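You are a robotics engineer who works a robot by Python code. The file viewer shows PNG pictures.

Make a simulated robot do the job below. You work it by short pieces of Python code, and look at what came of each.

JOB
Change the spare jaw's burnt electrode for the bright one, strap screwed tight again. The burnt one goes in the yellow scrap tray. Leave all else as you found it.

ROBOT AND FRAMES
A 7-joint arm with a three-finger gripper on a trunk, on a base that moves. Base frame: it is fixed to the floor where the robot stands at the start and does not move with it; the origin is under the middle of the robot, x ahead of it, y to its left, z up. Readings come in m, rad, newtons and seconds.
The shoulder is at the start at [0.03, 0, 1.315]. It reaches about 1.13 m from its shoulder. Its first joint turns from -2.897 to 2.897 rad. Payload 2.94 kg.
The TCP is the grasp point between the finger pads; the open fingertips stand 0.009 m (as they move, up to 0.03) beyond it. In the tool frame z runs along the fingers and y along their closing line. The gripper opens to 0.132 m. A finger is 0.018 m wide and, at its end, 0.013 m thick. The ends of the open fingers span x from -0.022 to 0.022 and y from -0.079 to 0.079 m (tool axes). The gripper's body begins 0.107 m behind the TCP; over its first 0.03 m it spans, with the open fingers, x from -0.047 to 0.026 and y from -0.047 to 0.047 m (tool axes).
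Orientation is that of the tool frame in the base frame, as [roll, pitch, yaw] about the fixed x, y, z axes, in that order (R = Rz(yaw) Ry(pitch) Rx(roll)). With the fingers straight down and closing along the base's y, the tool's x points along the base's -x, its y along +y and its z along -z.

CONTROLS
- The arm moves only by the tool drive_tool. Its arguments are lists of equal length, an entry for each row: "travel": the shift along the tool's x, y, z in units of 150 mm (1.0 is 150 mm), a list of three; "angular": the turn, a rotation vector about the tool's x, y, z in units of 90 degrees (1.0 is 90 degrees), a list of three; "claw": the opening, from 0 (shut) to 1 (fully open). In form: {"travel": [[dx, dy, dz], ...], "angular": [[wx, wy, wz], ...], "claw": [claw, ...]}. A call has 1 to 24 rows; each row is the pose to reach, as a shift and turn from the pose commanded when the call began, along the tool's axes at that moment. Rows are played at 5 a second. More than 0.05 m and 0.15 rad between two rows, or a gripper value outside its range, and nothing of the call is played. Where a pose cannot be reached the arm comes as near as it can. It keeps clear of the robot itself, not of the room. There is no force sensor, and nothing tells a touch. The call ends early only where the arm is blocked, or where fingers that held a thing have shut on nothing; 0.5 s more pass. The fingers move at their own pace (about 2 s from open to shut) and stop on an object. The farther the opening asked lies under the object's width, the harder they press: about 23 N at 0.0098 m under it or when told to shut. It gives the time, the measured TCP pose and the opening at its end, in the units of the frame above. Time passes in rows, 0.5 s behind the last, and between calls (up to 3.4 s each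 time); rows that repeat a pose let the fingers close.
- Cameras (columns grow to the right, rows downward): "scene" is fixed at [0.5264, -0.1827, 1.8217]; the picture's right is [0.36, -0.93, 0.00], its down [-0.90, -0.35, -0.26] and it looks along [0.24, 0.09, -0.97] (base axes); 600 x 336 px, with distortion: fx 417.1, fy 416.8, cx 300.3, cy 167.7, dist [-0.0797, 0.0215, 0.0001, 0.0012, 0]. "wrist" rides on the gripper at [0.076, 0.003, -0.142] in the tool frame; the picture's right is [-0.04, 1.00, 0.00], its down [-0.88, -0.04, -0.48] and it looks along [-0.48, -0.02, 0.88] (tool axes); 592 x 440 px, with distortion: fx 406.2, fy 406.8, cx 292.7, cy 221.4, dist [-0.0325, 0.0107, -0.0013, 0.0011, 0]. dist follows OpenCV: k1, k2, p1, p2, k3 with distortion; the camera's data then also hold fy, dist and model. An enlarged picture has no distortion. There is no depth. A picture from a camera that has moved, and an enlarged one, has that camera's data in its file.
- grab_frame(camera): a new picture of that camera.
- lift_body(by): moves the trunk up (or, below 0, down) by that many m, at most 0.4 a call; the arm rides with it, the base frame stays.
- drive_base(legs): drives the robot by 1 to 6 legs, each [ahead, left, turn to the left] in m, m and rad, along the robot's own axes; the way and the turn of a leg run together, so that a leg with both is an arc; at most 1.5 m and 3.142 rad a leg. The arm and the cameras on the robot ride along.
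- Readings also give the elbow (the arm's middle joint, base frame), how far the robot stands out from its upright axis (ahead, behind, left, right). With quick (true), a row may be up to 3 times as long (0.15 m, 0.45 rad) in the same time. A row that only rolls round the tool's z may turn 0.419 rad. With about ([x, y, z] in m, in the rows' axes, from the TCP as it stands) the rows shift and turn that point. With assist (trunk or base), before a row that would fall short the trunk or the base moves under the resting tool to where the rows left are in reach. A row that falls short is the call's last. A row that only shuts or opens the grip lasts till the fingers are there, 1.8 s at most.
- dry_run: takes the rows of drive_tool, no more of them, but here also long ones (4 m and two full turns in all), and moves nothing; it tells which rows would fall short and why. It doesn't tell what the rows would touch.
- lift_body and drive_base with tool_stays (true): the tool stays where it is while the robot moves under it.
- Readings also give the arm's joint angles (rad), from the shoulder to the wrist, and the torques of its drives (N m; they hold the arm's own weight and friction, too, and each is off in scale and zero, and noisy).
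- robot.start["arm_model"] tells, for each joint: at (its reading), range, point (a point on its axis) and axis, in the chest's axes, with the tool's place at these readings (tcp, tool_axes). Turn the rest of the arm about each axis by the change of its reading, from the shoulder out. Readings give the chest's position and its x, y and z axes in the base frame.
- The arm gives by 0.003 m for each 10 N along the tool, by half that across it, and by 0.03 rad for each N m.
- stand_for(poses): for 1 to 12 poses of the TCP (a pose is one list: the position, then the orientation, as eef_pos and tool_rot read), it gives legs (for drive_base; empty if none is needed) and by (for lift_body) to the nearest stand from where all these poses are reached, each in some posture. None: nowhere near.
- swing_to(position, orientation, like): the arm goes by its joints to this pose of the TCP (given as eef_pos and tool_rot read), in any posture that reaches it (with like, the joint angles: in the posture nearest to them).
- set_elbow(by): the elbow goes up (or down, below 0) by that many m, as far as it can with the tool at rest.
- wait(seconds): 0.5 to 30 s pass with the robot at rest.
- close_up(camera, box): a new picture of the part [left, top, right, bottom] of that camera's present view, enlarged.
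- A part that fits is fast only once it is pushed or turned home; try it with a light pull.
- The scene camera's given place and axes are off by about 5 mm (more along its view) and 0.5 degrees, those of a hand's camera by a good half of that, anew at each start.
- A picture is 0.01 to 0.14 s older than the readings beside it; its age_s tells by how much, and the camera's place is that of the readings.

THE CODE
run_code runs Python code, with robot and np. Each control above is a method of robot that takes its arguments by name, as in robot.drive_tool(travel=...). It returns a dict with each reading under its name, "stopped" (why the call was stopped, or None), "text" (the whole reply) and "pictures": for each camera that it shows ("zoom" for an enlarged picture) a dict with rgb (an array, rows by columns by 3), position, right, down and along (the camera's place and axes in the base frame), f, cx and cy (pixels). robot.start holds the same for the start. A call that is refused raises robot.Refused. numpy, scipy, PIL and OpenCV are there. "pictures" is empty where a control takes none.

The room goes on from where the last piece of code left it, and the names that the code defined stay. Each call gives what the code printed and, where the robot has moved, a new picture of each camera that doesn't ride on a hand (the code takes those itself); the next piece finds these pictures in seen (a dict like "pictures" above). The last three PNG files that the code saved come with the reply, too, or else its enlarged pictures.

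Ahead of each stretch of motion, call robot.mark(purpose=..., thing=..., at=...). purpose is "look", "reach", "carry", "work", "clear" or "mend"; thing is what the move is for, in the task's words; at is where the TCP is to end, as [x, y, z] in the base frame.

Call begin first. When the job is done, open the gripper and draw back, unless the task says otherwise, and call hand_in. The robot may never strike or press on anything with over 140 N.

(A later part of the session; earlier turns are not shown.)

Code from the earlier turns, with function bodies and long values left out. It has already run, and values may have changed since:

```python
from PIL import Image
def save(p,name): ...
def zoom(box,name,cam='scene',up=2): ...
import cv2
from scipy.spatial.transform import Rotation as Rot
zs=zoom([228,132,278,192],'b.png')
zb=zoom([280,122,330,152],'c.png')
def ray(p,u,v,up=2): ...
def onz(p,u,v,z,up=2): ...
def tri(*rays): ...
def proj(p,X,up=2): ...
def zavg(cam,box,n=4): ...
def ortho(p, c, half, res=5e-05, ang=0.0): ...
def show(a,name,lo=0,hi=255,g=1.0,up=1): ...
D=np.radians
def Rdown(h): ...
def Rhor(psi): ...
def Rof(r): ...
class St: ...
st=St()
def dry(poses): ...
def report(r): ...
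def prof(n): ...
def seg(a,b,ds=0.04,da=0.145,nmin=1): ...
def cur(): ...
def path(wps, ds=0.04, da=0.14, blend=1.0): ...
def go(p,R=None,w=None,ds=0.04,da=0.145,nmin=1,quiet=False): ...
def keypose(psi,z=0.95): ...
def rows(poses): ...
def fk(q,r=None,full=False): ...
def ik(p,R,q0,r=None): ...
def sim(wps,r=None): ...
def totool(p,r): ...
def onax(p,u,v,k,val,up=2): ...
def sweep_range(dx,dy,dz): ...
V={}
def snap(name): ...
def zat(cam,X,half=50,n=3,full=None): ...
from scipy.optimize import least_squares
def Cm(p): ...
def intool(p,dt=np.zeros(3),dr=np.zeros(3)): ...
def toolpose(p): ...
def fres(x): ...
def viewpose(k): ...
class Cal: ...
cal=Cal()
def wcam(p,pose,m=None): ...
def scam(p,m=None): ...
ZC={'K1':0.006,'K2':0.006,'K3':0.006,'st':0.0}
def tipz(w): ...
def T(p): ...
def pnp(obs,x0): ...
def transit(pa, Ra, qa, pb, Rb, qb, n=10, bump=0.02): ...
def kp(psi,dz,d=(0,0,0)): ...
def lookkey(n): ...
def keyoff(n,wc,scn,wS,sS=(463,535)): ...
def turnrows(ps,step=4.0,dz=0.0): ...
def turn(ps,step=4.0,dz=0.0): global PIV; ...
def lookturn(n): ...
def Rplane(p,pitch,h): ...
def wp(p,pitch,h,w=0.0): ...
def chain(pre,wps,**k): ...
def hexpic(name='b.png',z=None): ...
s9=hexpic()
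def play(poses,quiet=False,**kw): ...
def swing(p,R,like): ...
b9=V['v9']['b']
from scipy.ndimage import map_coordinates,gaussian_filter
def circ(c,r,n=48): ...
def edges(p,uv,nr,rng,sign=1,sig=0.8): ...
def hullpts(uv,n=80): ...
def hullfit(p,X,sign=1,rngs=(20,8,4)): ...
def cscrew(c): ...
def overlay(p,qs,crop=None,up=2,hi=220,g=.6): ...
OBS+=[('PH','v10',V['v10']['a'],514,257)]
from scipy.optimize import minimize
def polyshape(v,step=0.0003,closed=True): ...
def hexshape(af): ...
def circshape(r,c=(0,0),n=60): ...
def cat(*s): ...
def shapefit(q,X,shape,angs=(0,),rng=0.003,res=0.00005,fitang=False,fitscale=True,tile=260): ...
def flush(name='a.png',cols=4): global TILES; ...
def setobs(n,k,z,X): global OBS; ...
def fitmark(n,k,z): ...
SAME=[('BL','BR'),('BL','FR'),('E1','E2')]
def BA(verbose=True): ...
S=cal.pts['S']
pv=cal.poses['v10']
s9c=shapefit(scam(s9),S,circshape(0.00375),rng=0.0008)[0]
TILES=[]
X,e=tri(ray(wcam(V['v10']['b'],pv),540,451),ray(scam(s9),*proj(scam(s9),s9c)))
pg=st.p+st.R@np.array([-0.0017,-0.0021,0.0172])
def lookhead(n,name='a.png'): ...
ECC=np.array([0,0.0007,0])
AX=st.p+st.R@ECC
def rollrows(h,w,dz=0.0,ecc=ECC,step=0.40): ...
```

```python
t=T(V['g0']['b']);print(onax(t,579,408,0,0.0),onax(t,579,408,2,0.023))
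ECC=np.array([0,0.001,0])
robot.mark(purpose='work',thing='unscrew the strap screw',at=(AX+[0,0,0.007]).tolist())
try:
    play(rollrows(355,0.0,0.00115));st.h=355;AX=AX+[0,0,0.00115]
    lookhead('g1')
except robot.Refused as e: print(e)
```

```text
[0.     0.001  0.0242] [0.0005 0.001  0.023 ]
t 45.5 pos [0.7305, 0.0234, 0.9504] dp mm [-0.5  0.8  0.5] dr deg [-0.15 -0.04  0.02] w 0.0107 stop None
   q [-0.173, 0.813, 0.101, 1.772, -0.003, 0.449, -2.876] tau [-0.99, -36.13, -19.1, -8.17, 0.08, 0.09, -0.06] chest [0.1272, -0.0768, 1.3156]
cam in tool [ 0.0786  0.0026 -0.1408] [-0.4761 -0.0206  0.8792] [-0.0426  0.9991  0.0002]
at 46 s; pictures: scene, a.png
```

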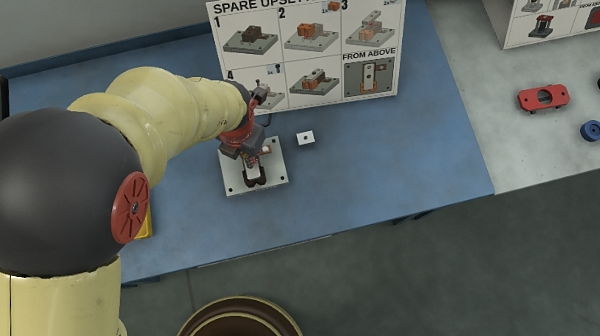

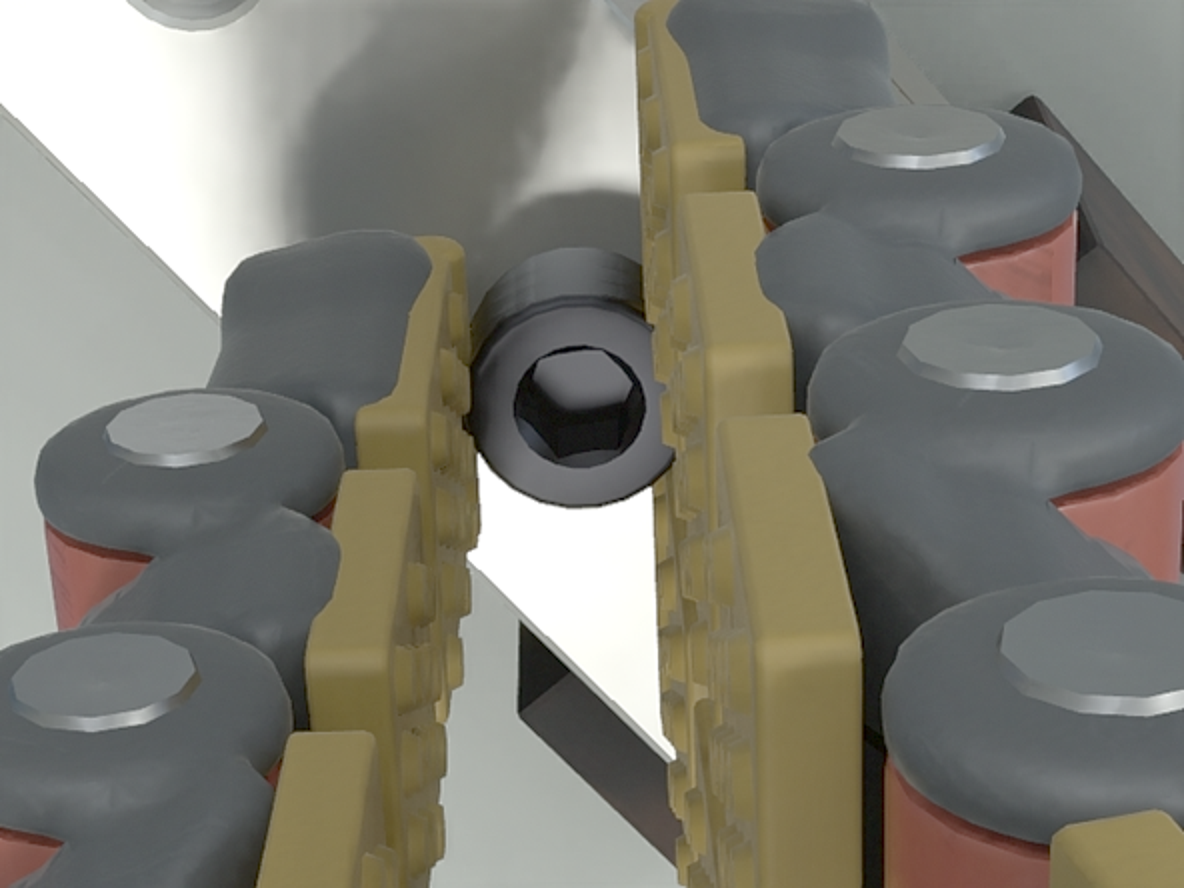

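```python
def regrip(h):
    P=[(st.p.copy(),st.R.copy(),0.021)]+rollrows(h,0.021);P.append((P[-1][0],P[-1][1],0.0));play(P,quiet=True);st.h=h
def stroke(h,dz):
    global AX
    play(rollrows(h,0.0,dz));st.h=h;AX=AX+[0,0,dz]
def locate(n,marks=('BL','BR','PH'),vis=True):
    # hand pose against the jaw's landmarks
    snap(n);V[n]['load']=True;p0=viewpose(n);ob=[]
    for m in marks:
        X=cal.pts[m];u,v=proj(wcam(V[n]['full'],p0),X,1)
        if not(12<u<580 and 12<v<400):continue
        z=zat('wrist',X,50,2,wcam(V[n]['full'],p0));q=wcam(z,p0)
        if m in('BL','BR','FL','FR'):Y,a,s=shapefit(q,X,hexshape(0.0039),[4.2],rng=0.003)
        else:Y,a,s=shapefit(q,X,circshape(RAD[m]),rng=0.003)
        ob.append((X,z,proj(q,Y)))
    def pose(x):return p0[0]+x[:3],Rot.from_rotvec(x[3:]).as_matrix()@p0[1]
    s=least_squares(lambda x:np.r_[np.concatenate([(proj(wcam(z,pose(x)),X)-uv)/3 for X,z,uv in ob]),x[:3]/0.001,x[3:]/0.0015],np.zeros(6),x_scale=1e-3)
    P=pose(s.x);V[n]['pose']=P;print('  hand',P[0],'-cmd mm',((P[0]-st.p)*1e3).round(1),'res',s.fun[:-6].round(1));return P
RAD=dict(BH=0.00533,PH=0.0048)
locate('g1b')
regrip(25);stroke(355,0.00115);locate('g2b');lookhead('g2');flush('b.png')
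zi=zavg('scene',[245,55,295,83],4);show(zi['avg'],'c.png',0,200,.7,2)
```

```text
cam in tool [ 0.0786  0.0026 -0.1408] [-0.4761 -0.0206  0.8792] [-0.0426  0.9991  0.0002]
  hand [0.7323 0.0224 0.9498] -cmd mm [ 1.4 -0.2 -0.1] res [-0.7 -1.1  0.7  0.8]
t 54.7 pos [0.731, 0.0224, 0.9506] dp mm [ 0.  -0.2 -0.5] dr deg [-0.22 -0.15  0.19] w 0.0095 stop None
   q [-0.175, 0.695, 0.33, 1.635, -0.007, 0.471, -2.876] tau [-0.04, -36.1, -18.71, -7.52, -0.04, 0.27, -0.03] chest [0.1271, -0.0768, 1.3156]
cam in tool [ 0.0782  0.004  -0.1419] [-0.4747 -0.0208  0.8799] [-0.0435  0.9991  0.0002]
  hand [0.7328 0.0221 0.9512] -cmd mm [ 1.9 -0.5  0.1] res [-1.8 -2.8  1.4  2.1]
cam in tool [ 0.0782  0.004  -0.1419] [-0.4747 -0.0208  0.8799] [-0.0435  0.9991  0.0002]
at 55 s; pictures: scene, a.png, b.png, c.png
```

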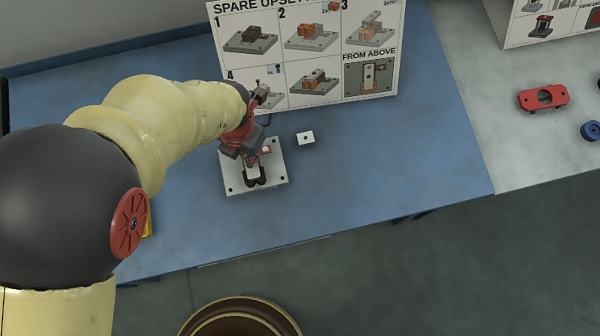

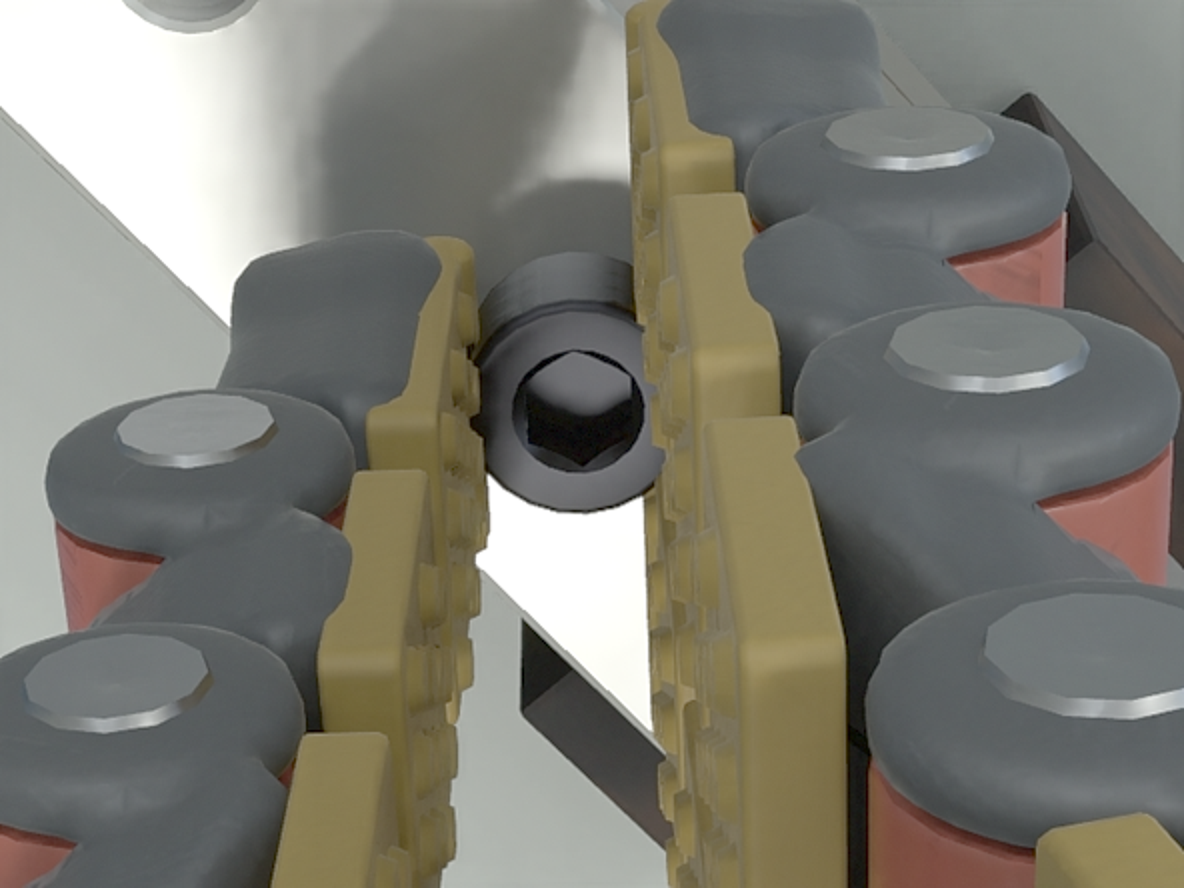

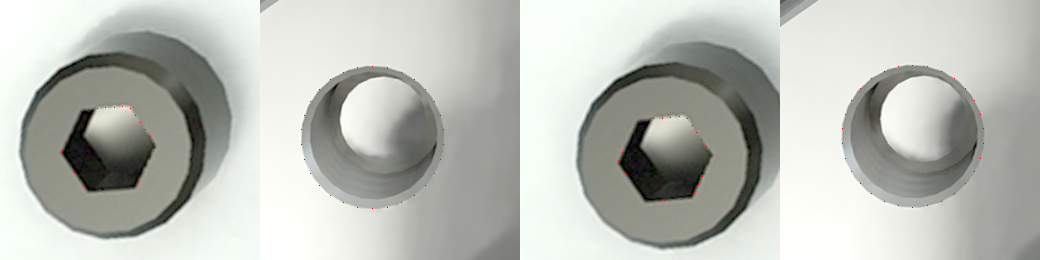

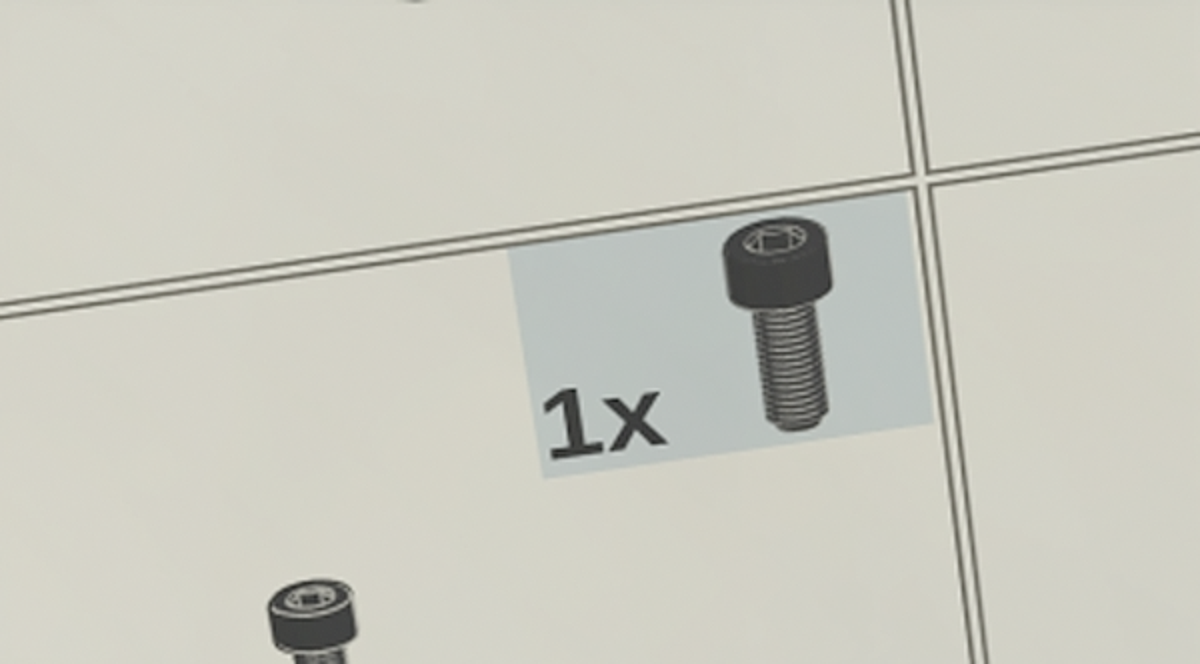

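```python
def regrip(h,dz=0.0):
    global AX
    P=[(st.p.copy(),st.R.copy(),0.021)]+rollrows(h,0.021,dz);P.append((P[-1][0],P[-1][1],0.0));play(P,quiet=True);st.h=h;AX=AX+[0,0,dz]
def snap(name):
    p=robot.grab_frame(camera='wrist')['pictures']['wrist']
    V[name]=dict(full=p,r={k:v for k,v in st.last.items() if k!='pictures'},cmd=cur());return p
def headz(n,marks=('BL','BR','PH')):
    P=locate(n,marks);b=V[n]['b']=zavg('wrist',[220,130,370,242],3);q=wcam(b,P)
    X0=P[0]+P[1]@[0,0.001,0.024];X,a,s=shapefit(q,X0,circshape(0.00375),rng=0.0015)
    o,d=ray(q,*proj(q,X));t=((S-o)[:2]@d[:2])/(d[:2]@d[:2]);H=o+d*t
    print('  head rise mm',round((H[2]-S[2])*1e3,2),'in tool',(P[1].T@(H-P[0])).round(4),'scale',round(s,3));show(b['avg'],'a.png',0,220,.55,2);return H[2]-S[2]
turns=750/360;headz('g2c')
for i in(3,4,5):
    regrip(25,0 if i==3 else -0.0015);stroke(355,0.00115+0.0015);turns+=330/360
    hz=headz('g%d'%i);print('  expected',turns*1.25)
    if hz-turns*0.00125>0.0011:break
flush('b.png',6)
```

```text
hand [0.7328 0.0221 0.9512] -cmd mm [ 1.9 -0.5  0.1] res [-1.8 -2.8  1.4  2.1]
  head rise mm 2.0 in tool [-0.      0.0009  0.0237] scale 0.996
t 63.8 pos [0.7305, 0.0228, 0.9529] dp mm [-0.5  0.2 -0.9] dr deg [ 0.12 -0.3  -0.04] w 0.011 stop None
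   q [-0.171, 0.67, 0.368, 1.616, 0.002, 0.476, -2.883] tau [0.98, -37.35, -19.19, -7.91, -0.36, 0.69, -0.05] chest [0.1274, -0.0776, 1.3179]
  hand [0.7325 0.0221 0.9529] -cmd mm [ 1.5 -0.5 -0.8] res [-1.3 -2.5  1.1  1.8]
  head rise mm 3.28 in tool [0.0003 0.0011 0.0242] scale 0.992
  expected 3.75
t 72.9 pos [0.732, 0.0227, 0.9538] dp mm [ 1.   0.1 -1.1] dr deg [-0.16 -0.1   0.07] w 0.0093 stop None
   q [-0.175, 0.609, 0.487, 1.536, -0.009, 0.503, -2.873] tau [-0.49, -36.98, -19.95, -8.74, -0.12, 0.54, -0.06] chest [0.1252, -0.0784, 1.3174]
  hand [0.7327 0.0221 0.9534] -cmd mm [ 1.7 -0.4 -1.5] res [-1.3 -2.1  1.   1.6]
  head rise mm 4.45 in tool [0.0002 0.0009 0.0235] scale 0.996
  expected 4.895833333333333
t 82.1 pos [0.7314, 0.0225, 0.9549] dp mm [ 0.4 -0.1 -1.2] dr deg [-0.05 -0.23  0.02] w 0.0108 stop None
   q [-0.173, 0.588, 0.52, 1.515, -0.002, 0.506, -2.88] tau [1.02, -39.69, -19.9, -10.32, -0.04, 0.59, -0.08] chest [0.1272, -0.0784, 1.3175]
  hand [0.7324 0.0225 0.9543] -cmd mm [ 1.4 -0.1 -1.8] res [ 0.   0.  -0.  -0.1]
  head rise mm 6.47 in tool [0.0005 0.0011 0.0224] scale 0.996
  expected 6.041666666666666
at 82 s; pictures: scene, a.png, b.png
```

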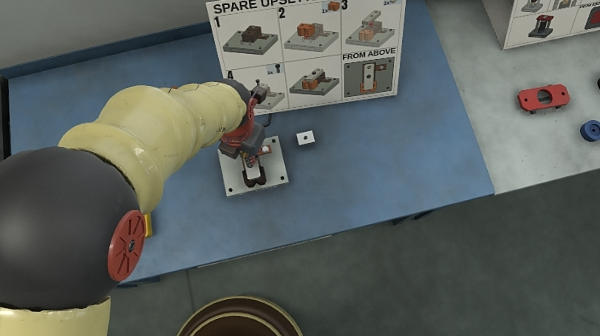

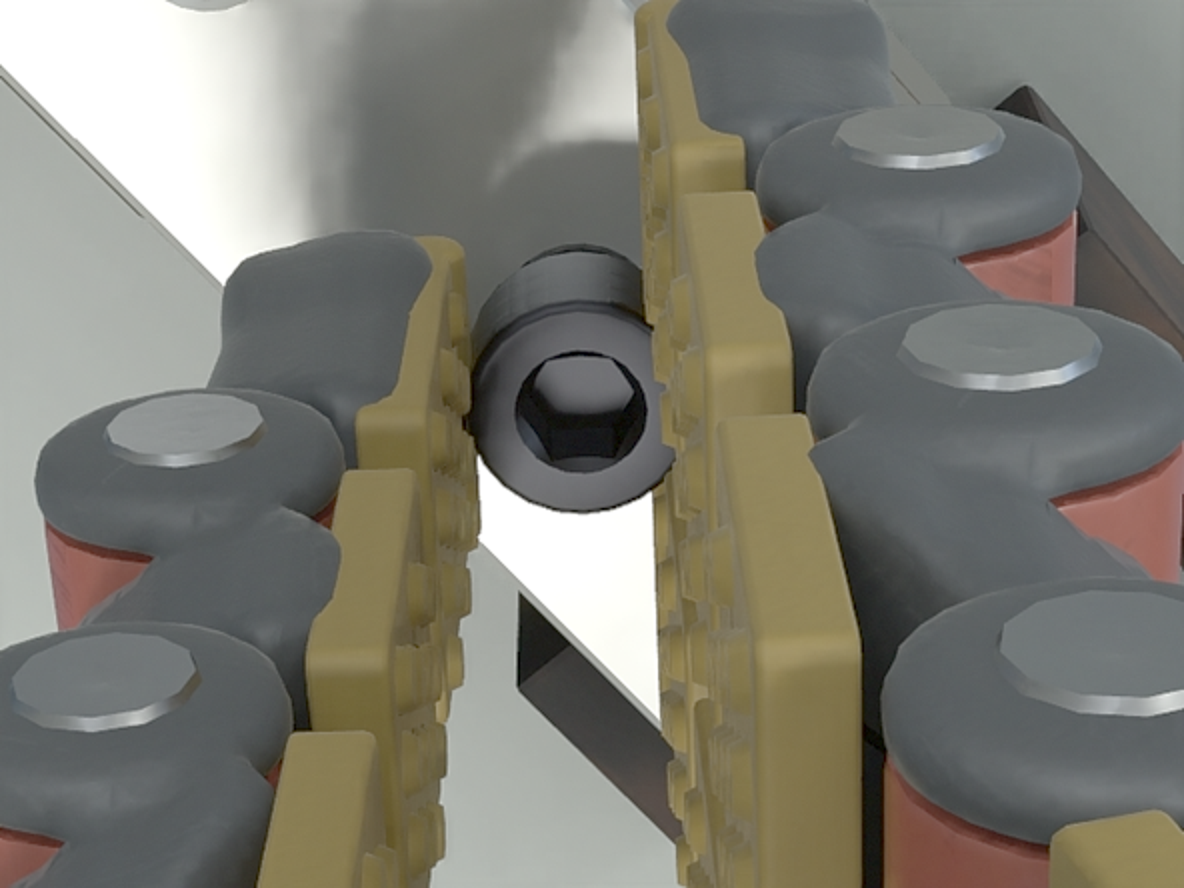

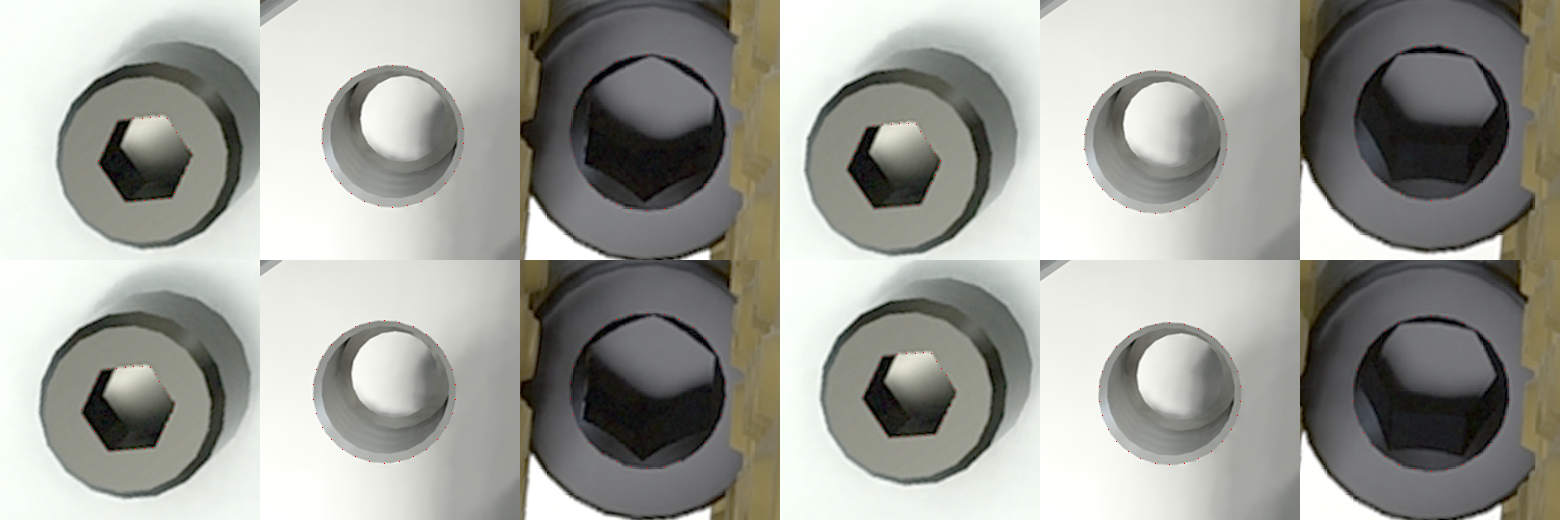

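```python
for i in(6,7):
    regrip(25,-0.0015);stroke(355,0.00115+0.0015);turns+=330/360
    hz=headz('g%d'%i);print('  expected',turns*1.25)
    if hz-turns*0.00125>0.0008 or V['g%d'%i]['pose'][0][2]-st.p[2]>-0.0007:break
flush('b.png',6)
```

```text
t 91.3 pos [0.7307, 0.0225, 0.9579] dp mm [-0.3 -0.1  0.7] dr deg [0.1  0.11 0.02] w 0.0096 stop None
   q [-0.173, 0.56, 0.572, 1.475, 0.0, 0.529, -2.88] tau [1.2, -34.61, -20.81, -9.93, -0.08, -0.06, -0.1] chest [0.1257, -0.0781, 1.3169]
  hand [0.732  0.0228 0.9574] -cmd mm [1.  0.3 0.2] res [-0.2 -0.2  0.2  0.1]
  head rise mm 9.62 in tool [0.001  0.0009 0.0224] scale 0.988
  expected 7.1875
at 91 s; pictures: scene, a.png, b.png
```

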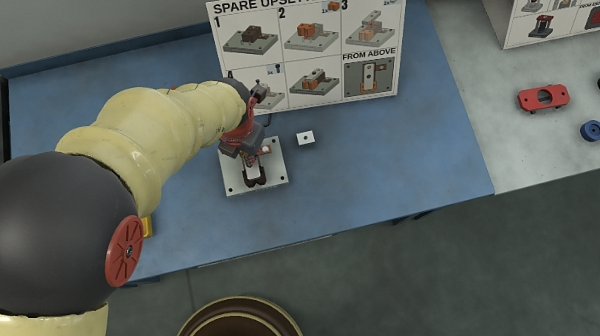

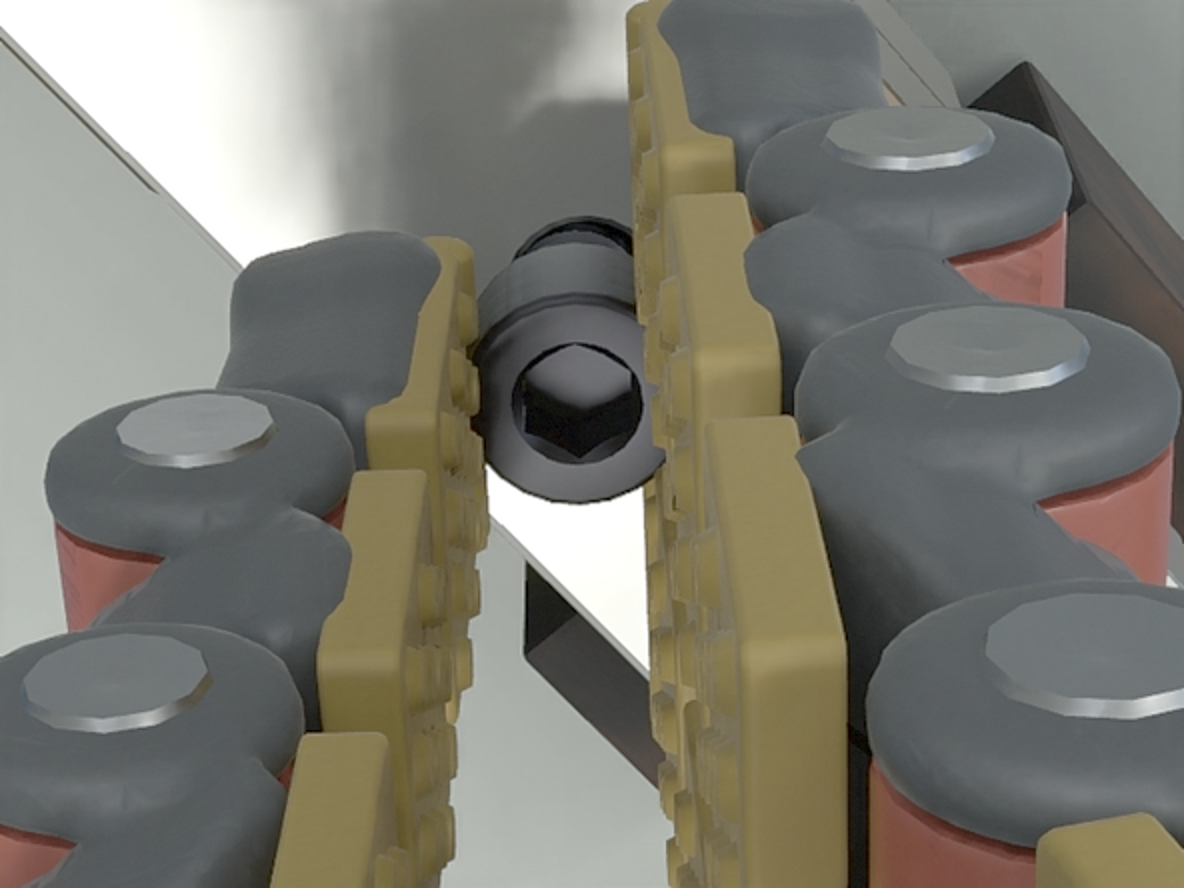

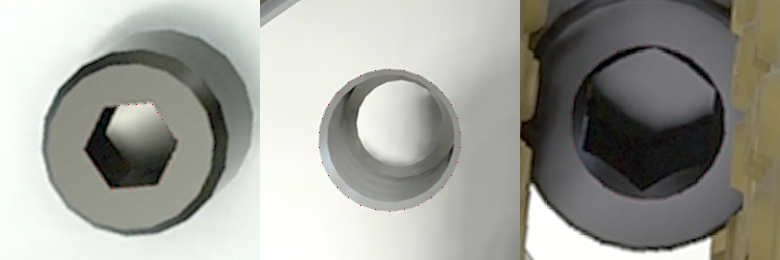

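```python
BH=cal.pts['BH'];AX_OUT=AX.copy()
robot.mark(purpose='carry',thing='strap screw to its stand',at=[BH[0],BH[1],0.907])
go(st.p+[-0.0003,0,0.024],ds=0.005)
P=locate('g7');lookhead('g7b');show(V['g7']['full']['rgb'],'c.png',up=2);flush('b.png')
```

```text
t 93.2 pos [0.7288, 0.0222, 0.9805] dp mm [-1.9 -0.4 -0.7] dr deg [-0.02  0.12  0.02] w 0.0096 stop None
   q [-0.173, 0.522, 0.56, 1.494, -0.002, 0.559, -2.878] tau [1.47, -34.34, -20.78, -10.34, -0.18, 0.03, -0.15] chest [0.1258, -0.0781, 1.3169]
  hand [0.7312 0.0226 0.9806] -cmd mm [ 0.5  0.1 -0.6] res [-0.1  0.1  0.  -0.2]
at 93 s; pictures: scene, a.png, c.png, b.png
```

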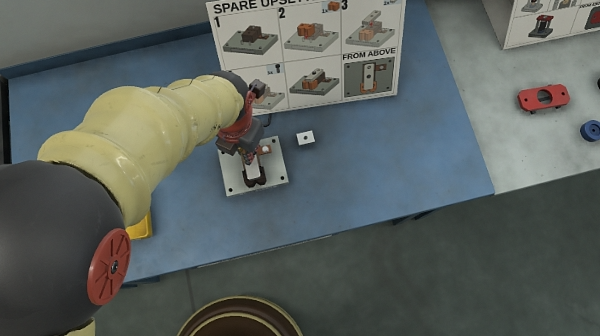

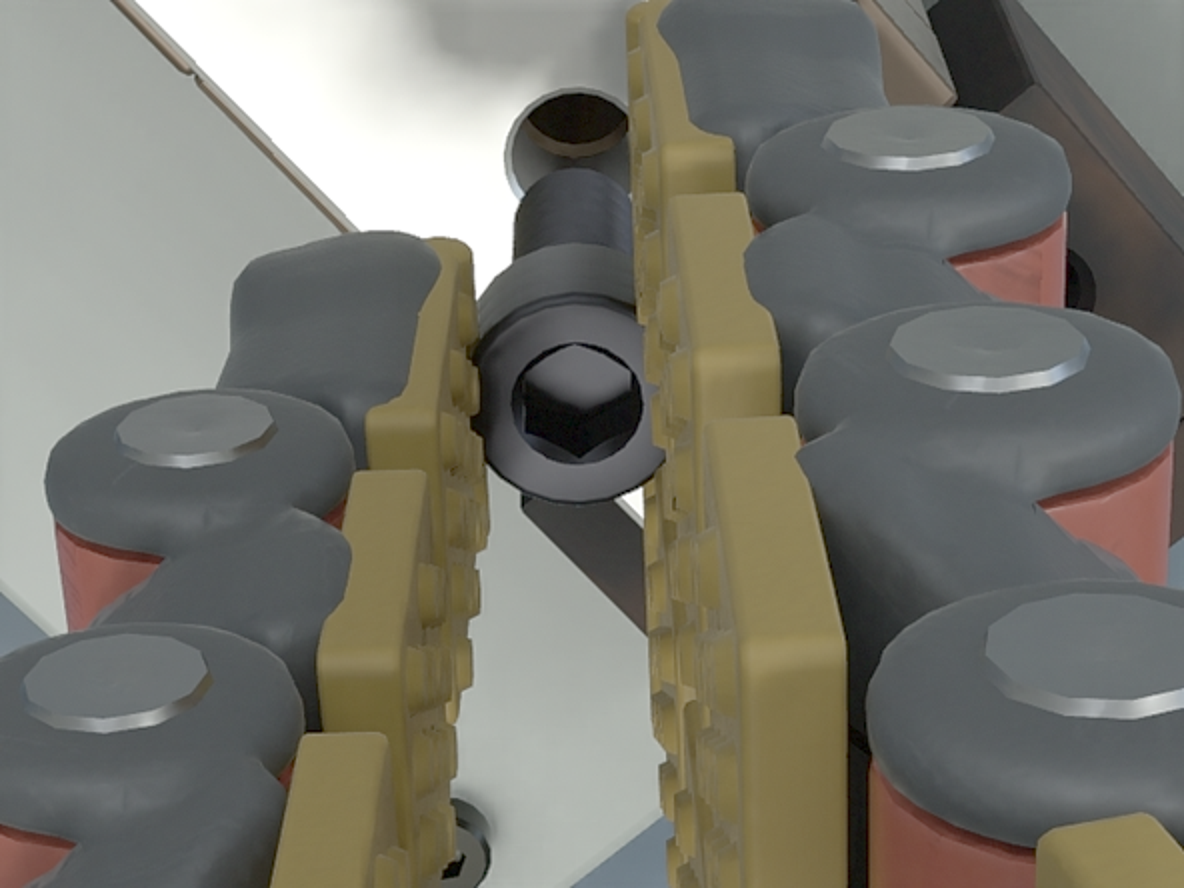

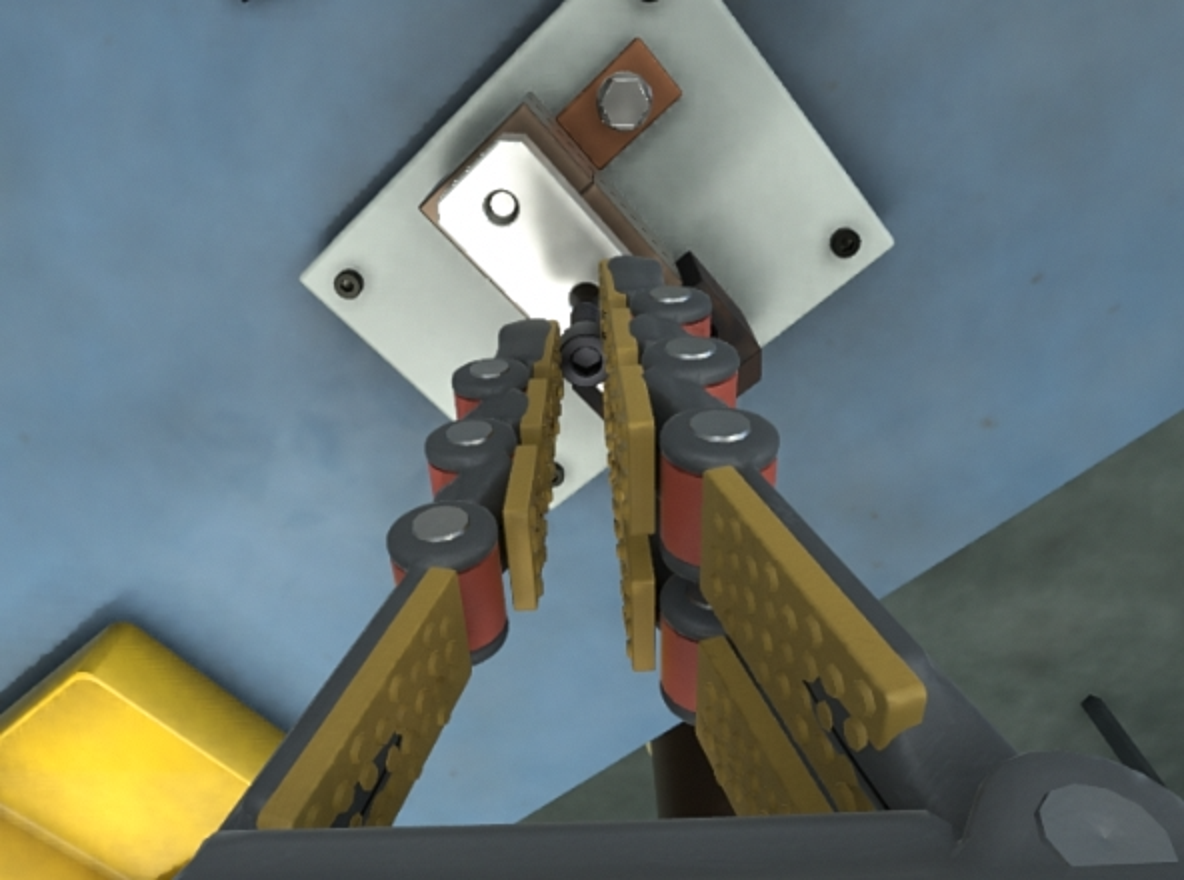

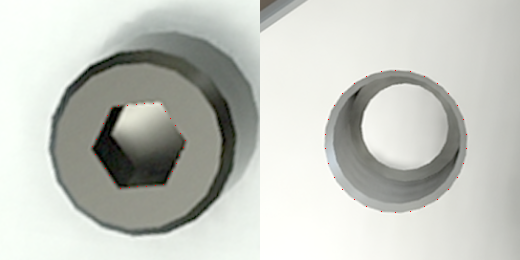

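```python
t=T(V['g7b']['b'])
for x in(0,0.0005):print('head',onax(t,577,403,0,x),'tip edge',onax(t,572,168,0,x+0.004))
print('strap hole',onz(wcam(V['g7b']['b'],P),573,153,cal.pts['PH'][2]))
V['g7']['t']=zavg('wrist',[0,290,200,440],2)
TIP=np.array([0.0003,0.0009,0.054])
R1=Rdown(285);p1=np.r_[BH[:2],BH[2]+0.005]-R1@TIP
W=[(st.p+(p1-st.p)*[.45,.45,0]+[0,0,0.002],Rdown(325),0.0),(p1+[0,0,0.02],R1,0.0),(p1,R1,0.0)]
play(path(W,ds=0.02))
lookhead('b0');show(V['b0']['full']['rgb'],'c.png',up=2)
```

```text
head [0.     0.0009 0.0249] tip edge [0.004  0.0008 0.0541]
head [0.0005 0.0009 0.0238] tip edge [0.0045 0.0009 0.0526]
strap hole [0.7332 0.0215 0.9178]
t 96.1 pos [0.8428, -0.0726, 0.926] dp mm [1.  0.5 1.7] dr deg [ 0.12 -0.24  0.11] w 0.0096 stop None
   q [-0.007, 0.841, 0.426, 1.196, 0.005, 0.668, -1.829] tau [0.84, -41.02, -22.25, -11.4, -0.27, 0.01, -0.21] chest [0.1269, -0.0793, 1.3172]
at 96 s; pictures: scene, a.png, c.png
```

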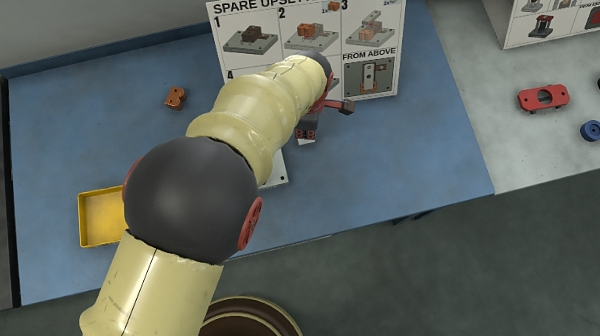

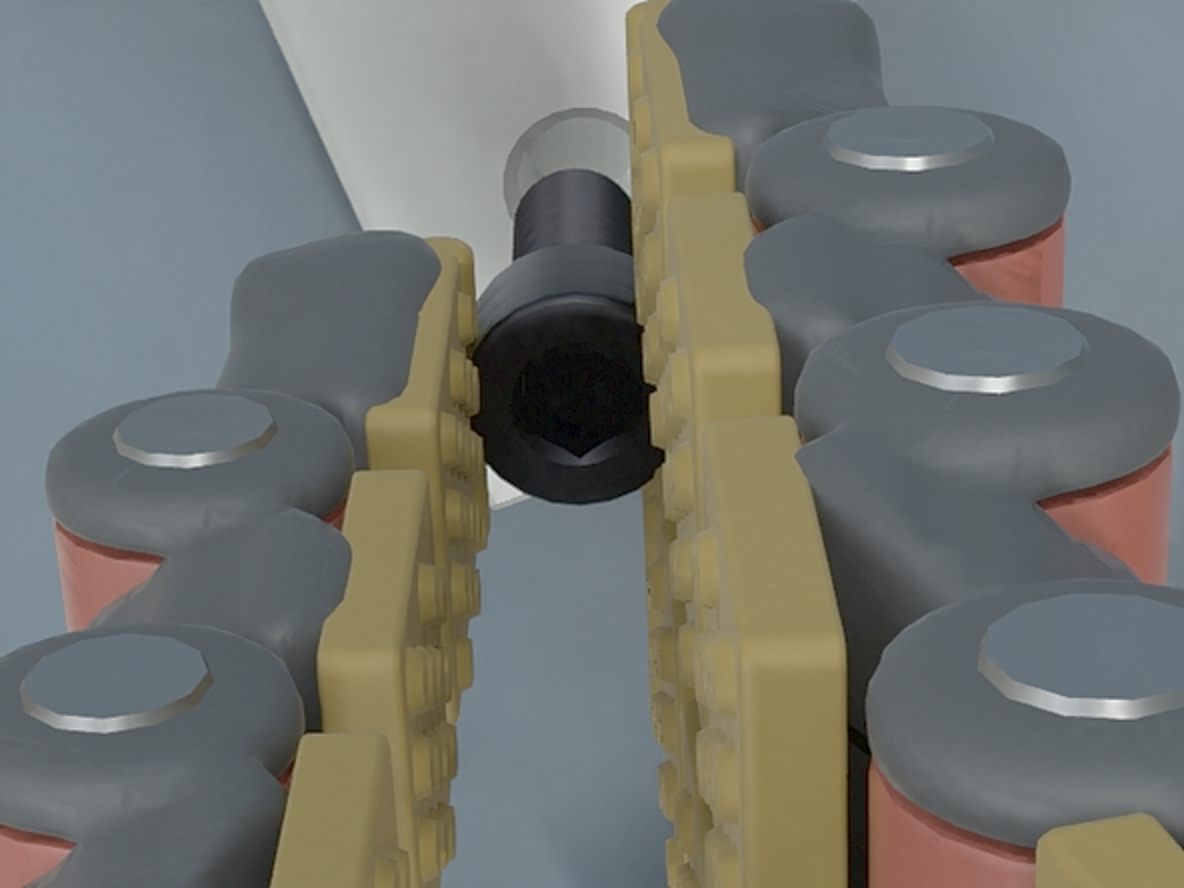

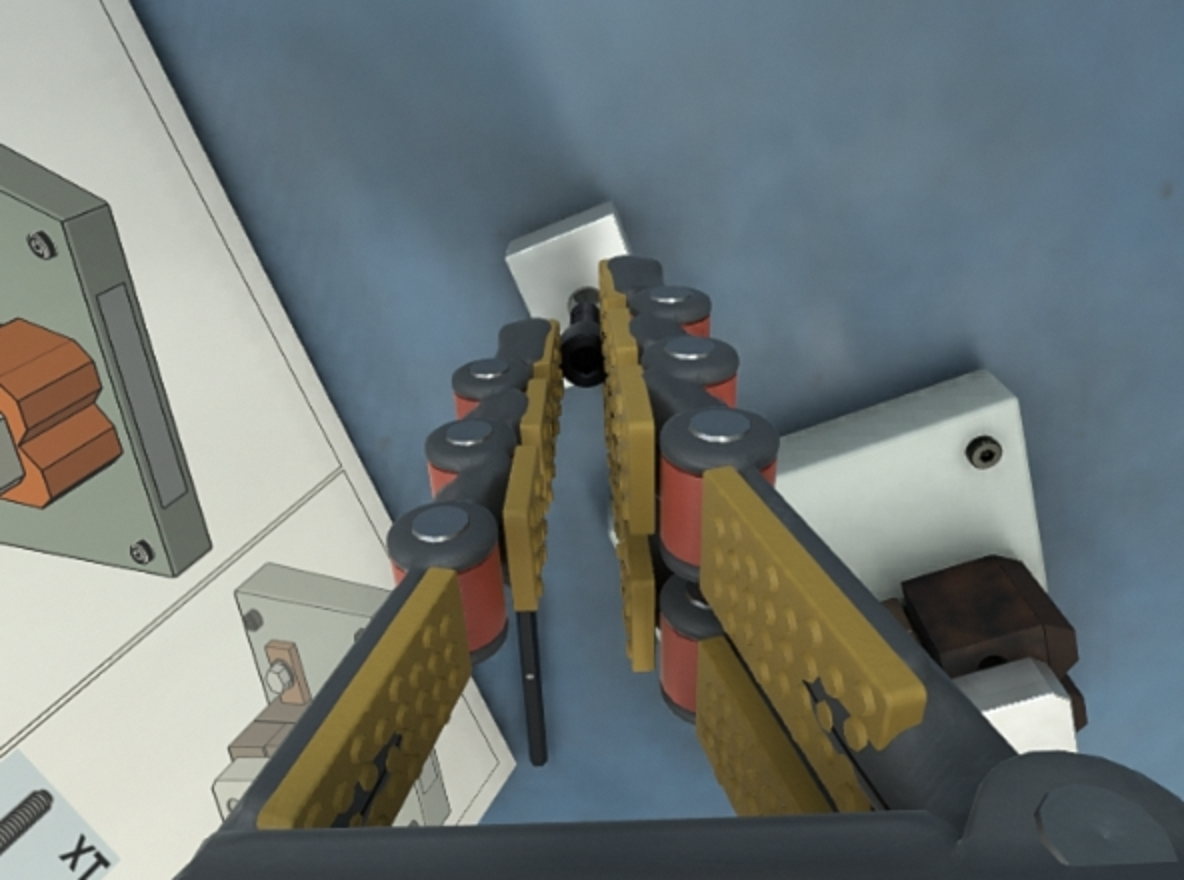

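```python
pv=viewpose('b0');q=wcam(V['b0']['b'],pv);X,a,s=shapefit(q,BH,circshape(0.00533),rng=0.002,fitscale=False);print(X,pv[1].T@(X-pv[0]),pv[0]-st.p)
HB=pv[1].T@(X-pv[0])
setobs('BH','b0',V['b0']['b'],X);V['b0']['load']=False
V['b0']['f']=zat('wrist',cal.pts['FR'],50);fitmark('FR','b0',V['b0']['f'])
q=wcam(V['v10']['k'],cal.poses['v10'])
for d in(0.001,0.011,0.012,0.013,0.014):print(d,proj(q,circ(BH-[0,0,d],0.0043))[:,0].max())
V['b0']['e']=zavg('wrist',[430,265,570,378],3);show(V['b0']['e']['avg'],'b.png',0,220,.55,2)
V['b0']['key']=zavg('wrist',[210,305,320,390],3);show(V['b0']['key']['avg'],'c.png',0,220,.6,2);flush()
```

```text
[ 0.8418 -0.0743  0.8653] [0.0009 0.0014 0.0598] [ 0.0009 -0.0001  0.0008]
FR b0 [ 0.7262 -0.0598  0.8753] 4.3 0.971
0.001 671.7309207723883
0.011 573.4113104919579
0.012 563.9948513078257
0.013 554.6504684179226
0.014 545.377337438174
at 96 s; pictures: b.png, c.png, a.png
```

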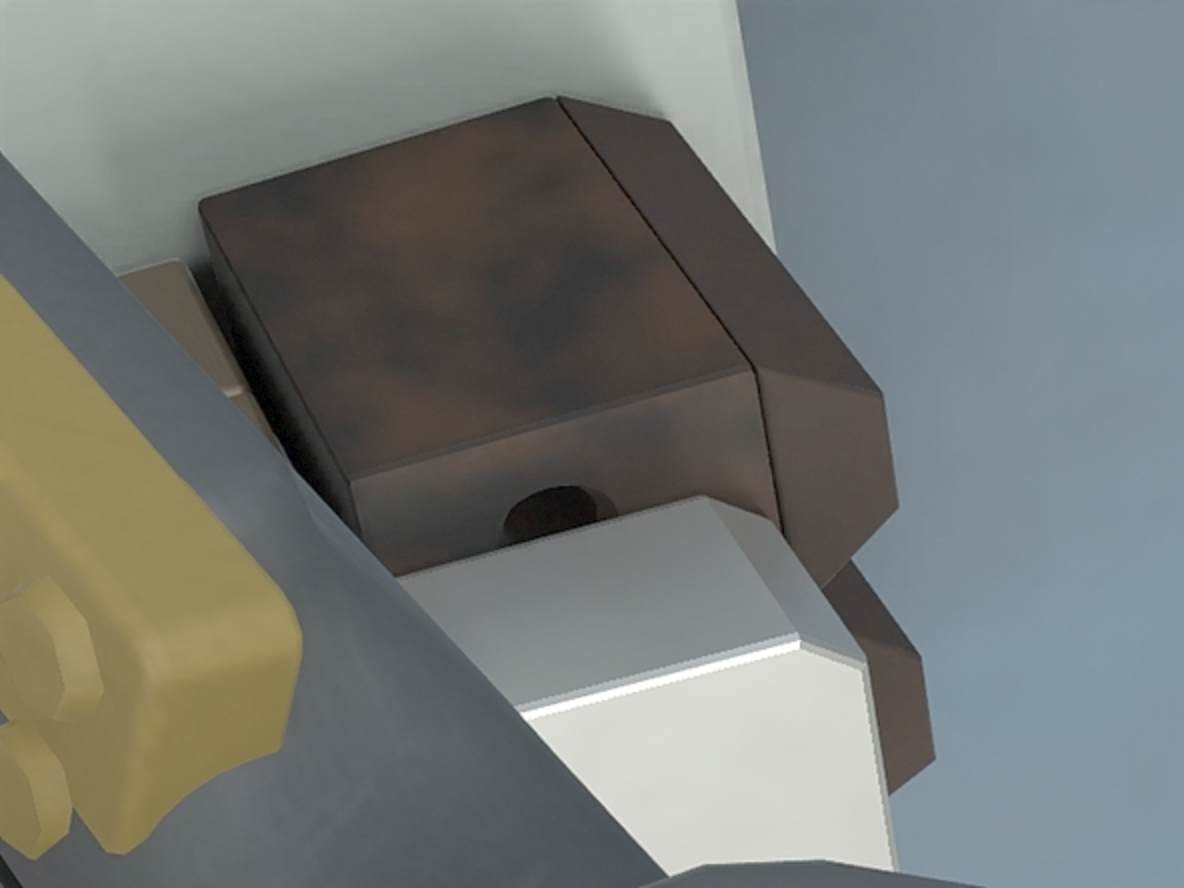

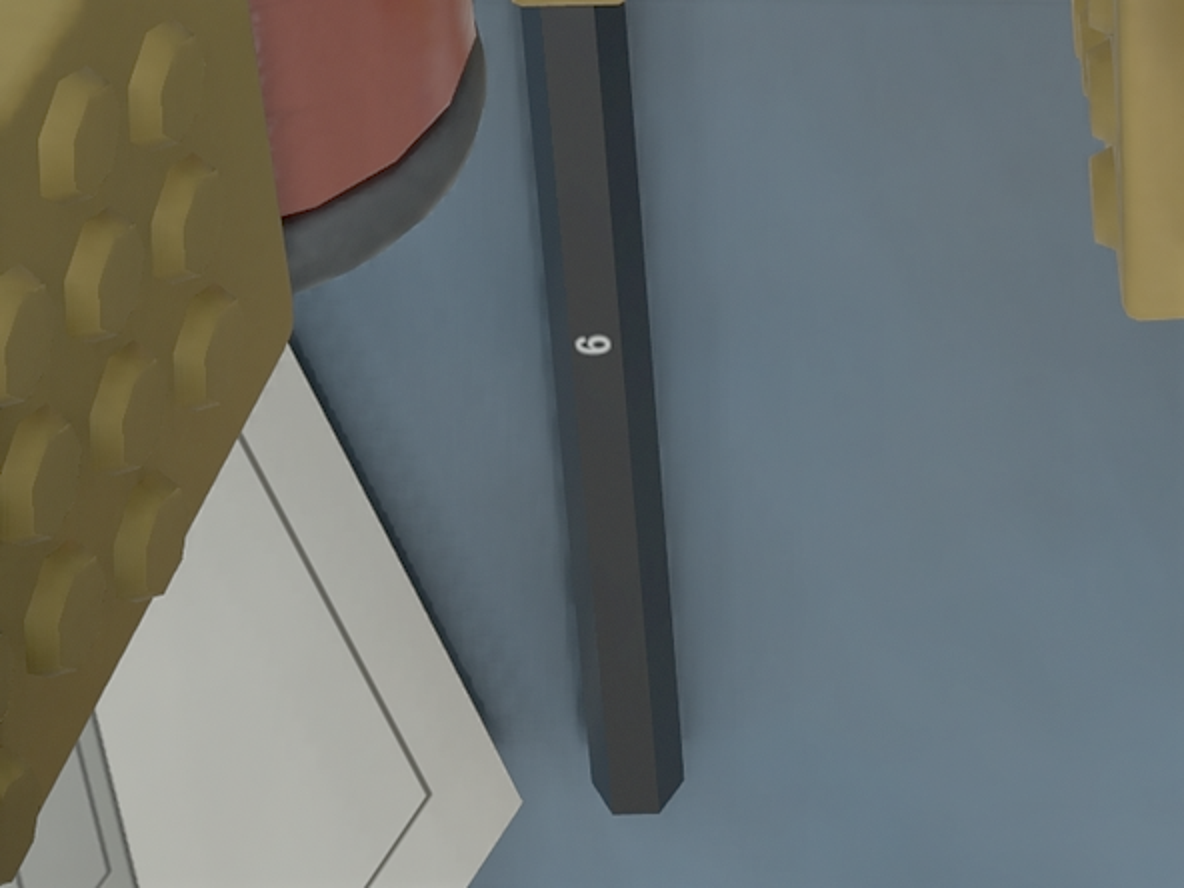

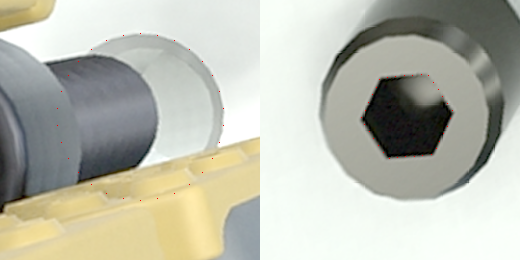

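```python
p0=st.p+st.R@np.array([0.0007,0.0005,0])
P=[(p0-[0,0,d],st.R,0.0) for d in(0.002,0.0045,0.007,0.010,0.013,0.0158,0.0175)]
play(P);lookhead('b1')
FA=np.degrees(np.arctan2(*(cal.pts['BR']-cal.pts['FR'])[1::-1]));print(FA,np.degrees(np.arctan2(*(cal.pts['BL']-cal.pts['BR'])[1::-1]))-90)
FA=34.42;e1=np.array([np.cos(D(FA)),np.sin(D(FA)),0]);e2=np.array([-e1[1],e1[0],0])
def F(a,b,z): return np.r_[(S+a*e1+b*e2)[:2],z]
def Fi(X): return np.array([(X-S)@e1,(X-S)@e2,X[2]])
for uv in[(564,521),(667,497),(473,107),(577,85),(540,507),(681,475),(459,128),(599,98)]:print(Fi(onz(scam(zs),*uv,0.9178)))
for n in('BL','BR','FR','PH'):print(n,Fi(cal.pts[n]))
```

```text
t 98.0 pos [0.8418, -0.0733, 0.9084] dp mm [0.3 0.6 1.6] dr deg [ 0.09 -0.13  0.11] w 0.0096 stop None
   q [-0.007, 0.873, 0.429, 1.176, 0.002, 0.653, -1.829] tau [1.19, -42.48, -22.03, -11.24, -0.02, -0.2, -0.22] chest [0.1269, -0.0792, 1.3172]
34.39396193953417 34.41477431120694
[-0.0477  0.0105  0.9178]
[-0.0477 -0.011   0.9178]
[0.0434 0.0109 0.9178]
[ 0.0431 -0.0111  0.9178]
[-0.0437  0.0146  0.9178]
[-0.0438 -0.0147  0.9178]
[0.0396 0.0147 0.9178]
[ 0.0392 -0.015   0.9178]
BL [0.0431 0.0625 0.8753]
BR [ 0.043  -0.0622  0.8754]
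FR [-0.0515 -0.0621  0.8753]
PH [0.0317 0.     0.9178]
at 98 s; pictures: scene, a.png
```

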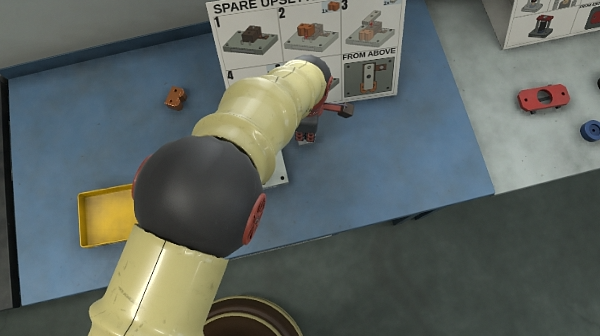

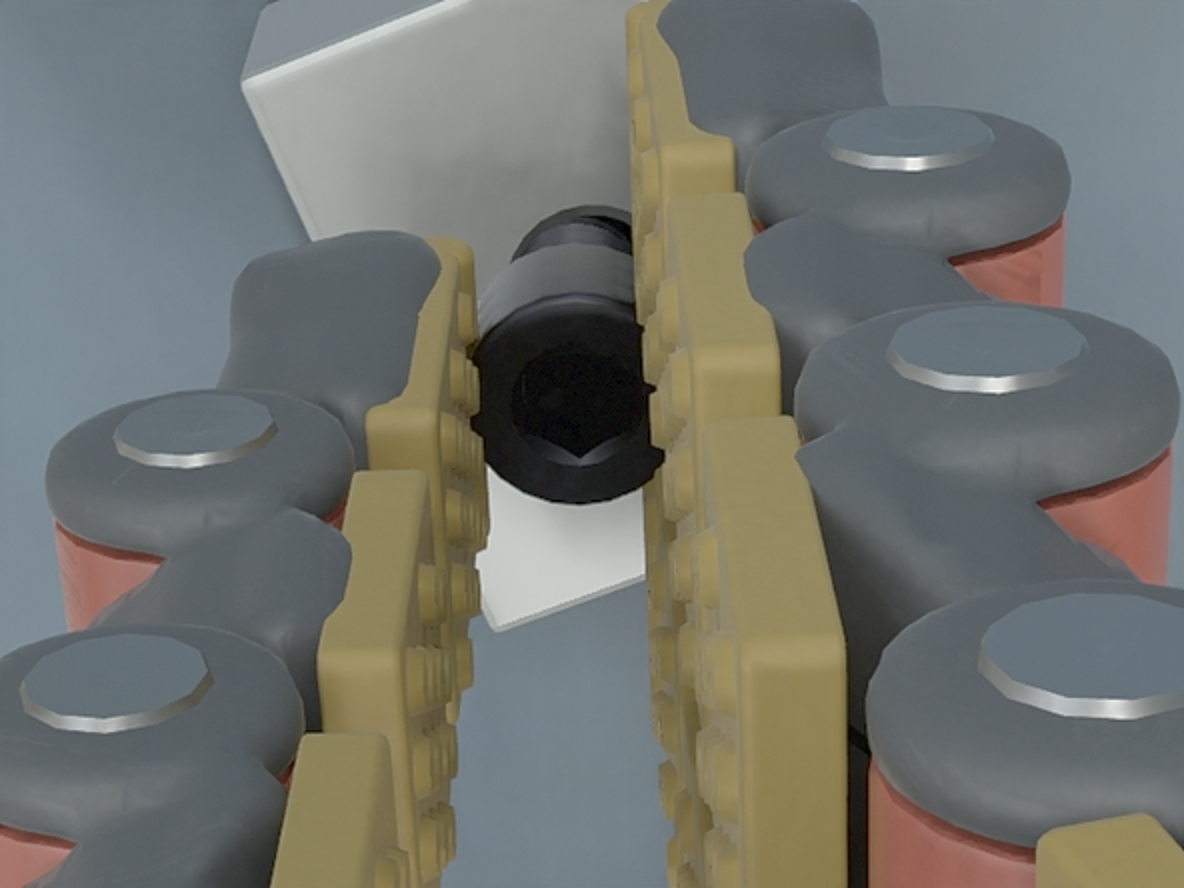

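```python
SCREW_PARK=cur()
RF=Rdown(FA+180);ps=F(-0.002,0,0.9383)
robot.mark(purpose='clear',thing='strap screw',at=(st.p+[0,0,0.02]).tolist())
play([(st.p.copy(),st.R,0.022)],quiet=True)
robot.mark(purpose='reach',thing='strap',at=ps.tolist())
W=[(st.p+[0,0,0.03],st.R,0.026),(np.r_[(st.p*.7+ps*.3)[:2],0.975],Rdown(265),0.034),(np.r_[ps[:2],0.975],RF,0.044),(np.r_[ps[:2],0.956],RF,0.044)]
play(path(W,ds=0.022))
cal.pts['FL']=F(-0.0515,0.0625,0.8753)
P=locate('s0',('FL','FR'));show(V['s0']['full']['rgb'],'c.png',up=2);flush('b.png')
V['s0']['a']=zavg('wrist',[180,60,400,224],3);show(V['s0']['a']['avg'],'a.png',0,255,.7,2)
```

```text
t 102.1 pos [0.7305, 0.0199, 0.9556] dp mm [-0.8 -0.3 -0.4] dr deg [-0.35  0.04 -0.07] w 0.0441 stop None
   q [-0.169, 0.574, 0.55, 1.491, -0.005, 0.522, -0.424] tau [0.13, -35.32, -20.32, -9.31, -0.02, -0.03, -0.18] chest [0.1259, -0.077, 1.3171]
  hand [0.7328 0.0212 0.9562] -cmd mm [1.6 0.9 0.2] res [ 0.  -0.2 -0.1  0.3]
at 102 s; pictures: scene, c.png, b.png, a.png
```

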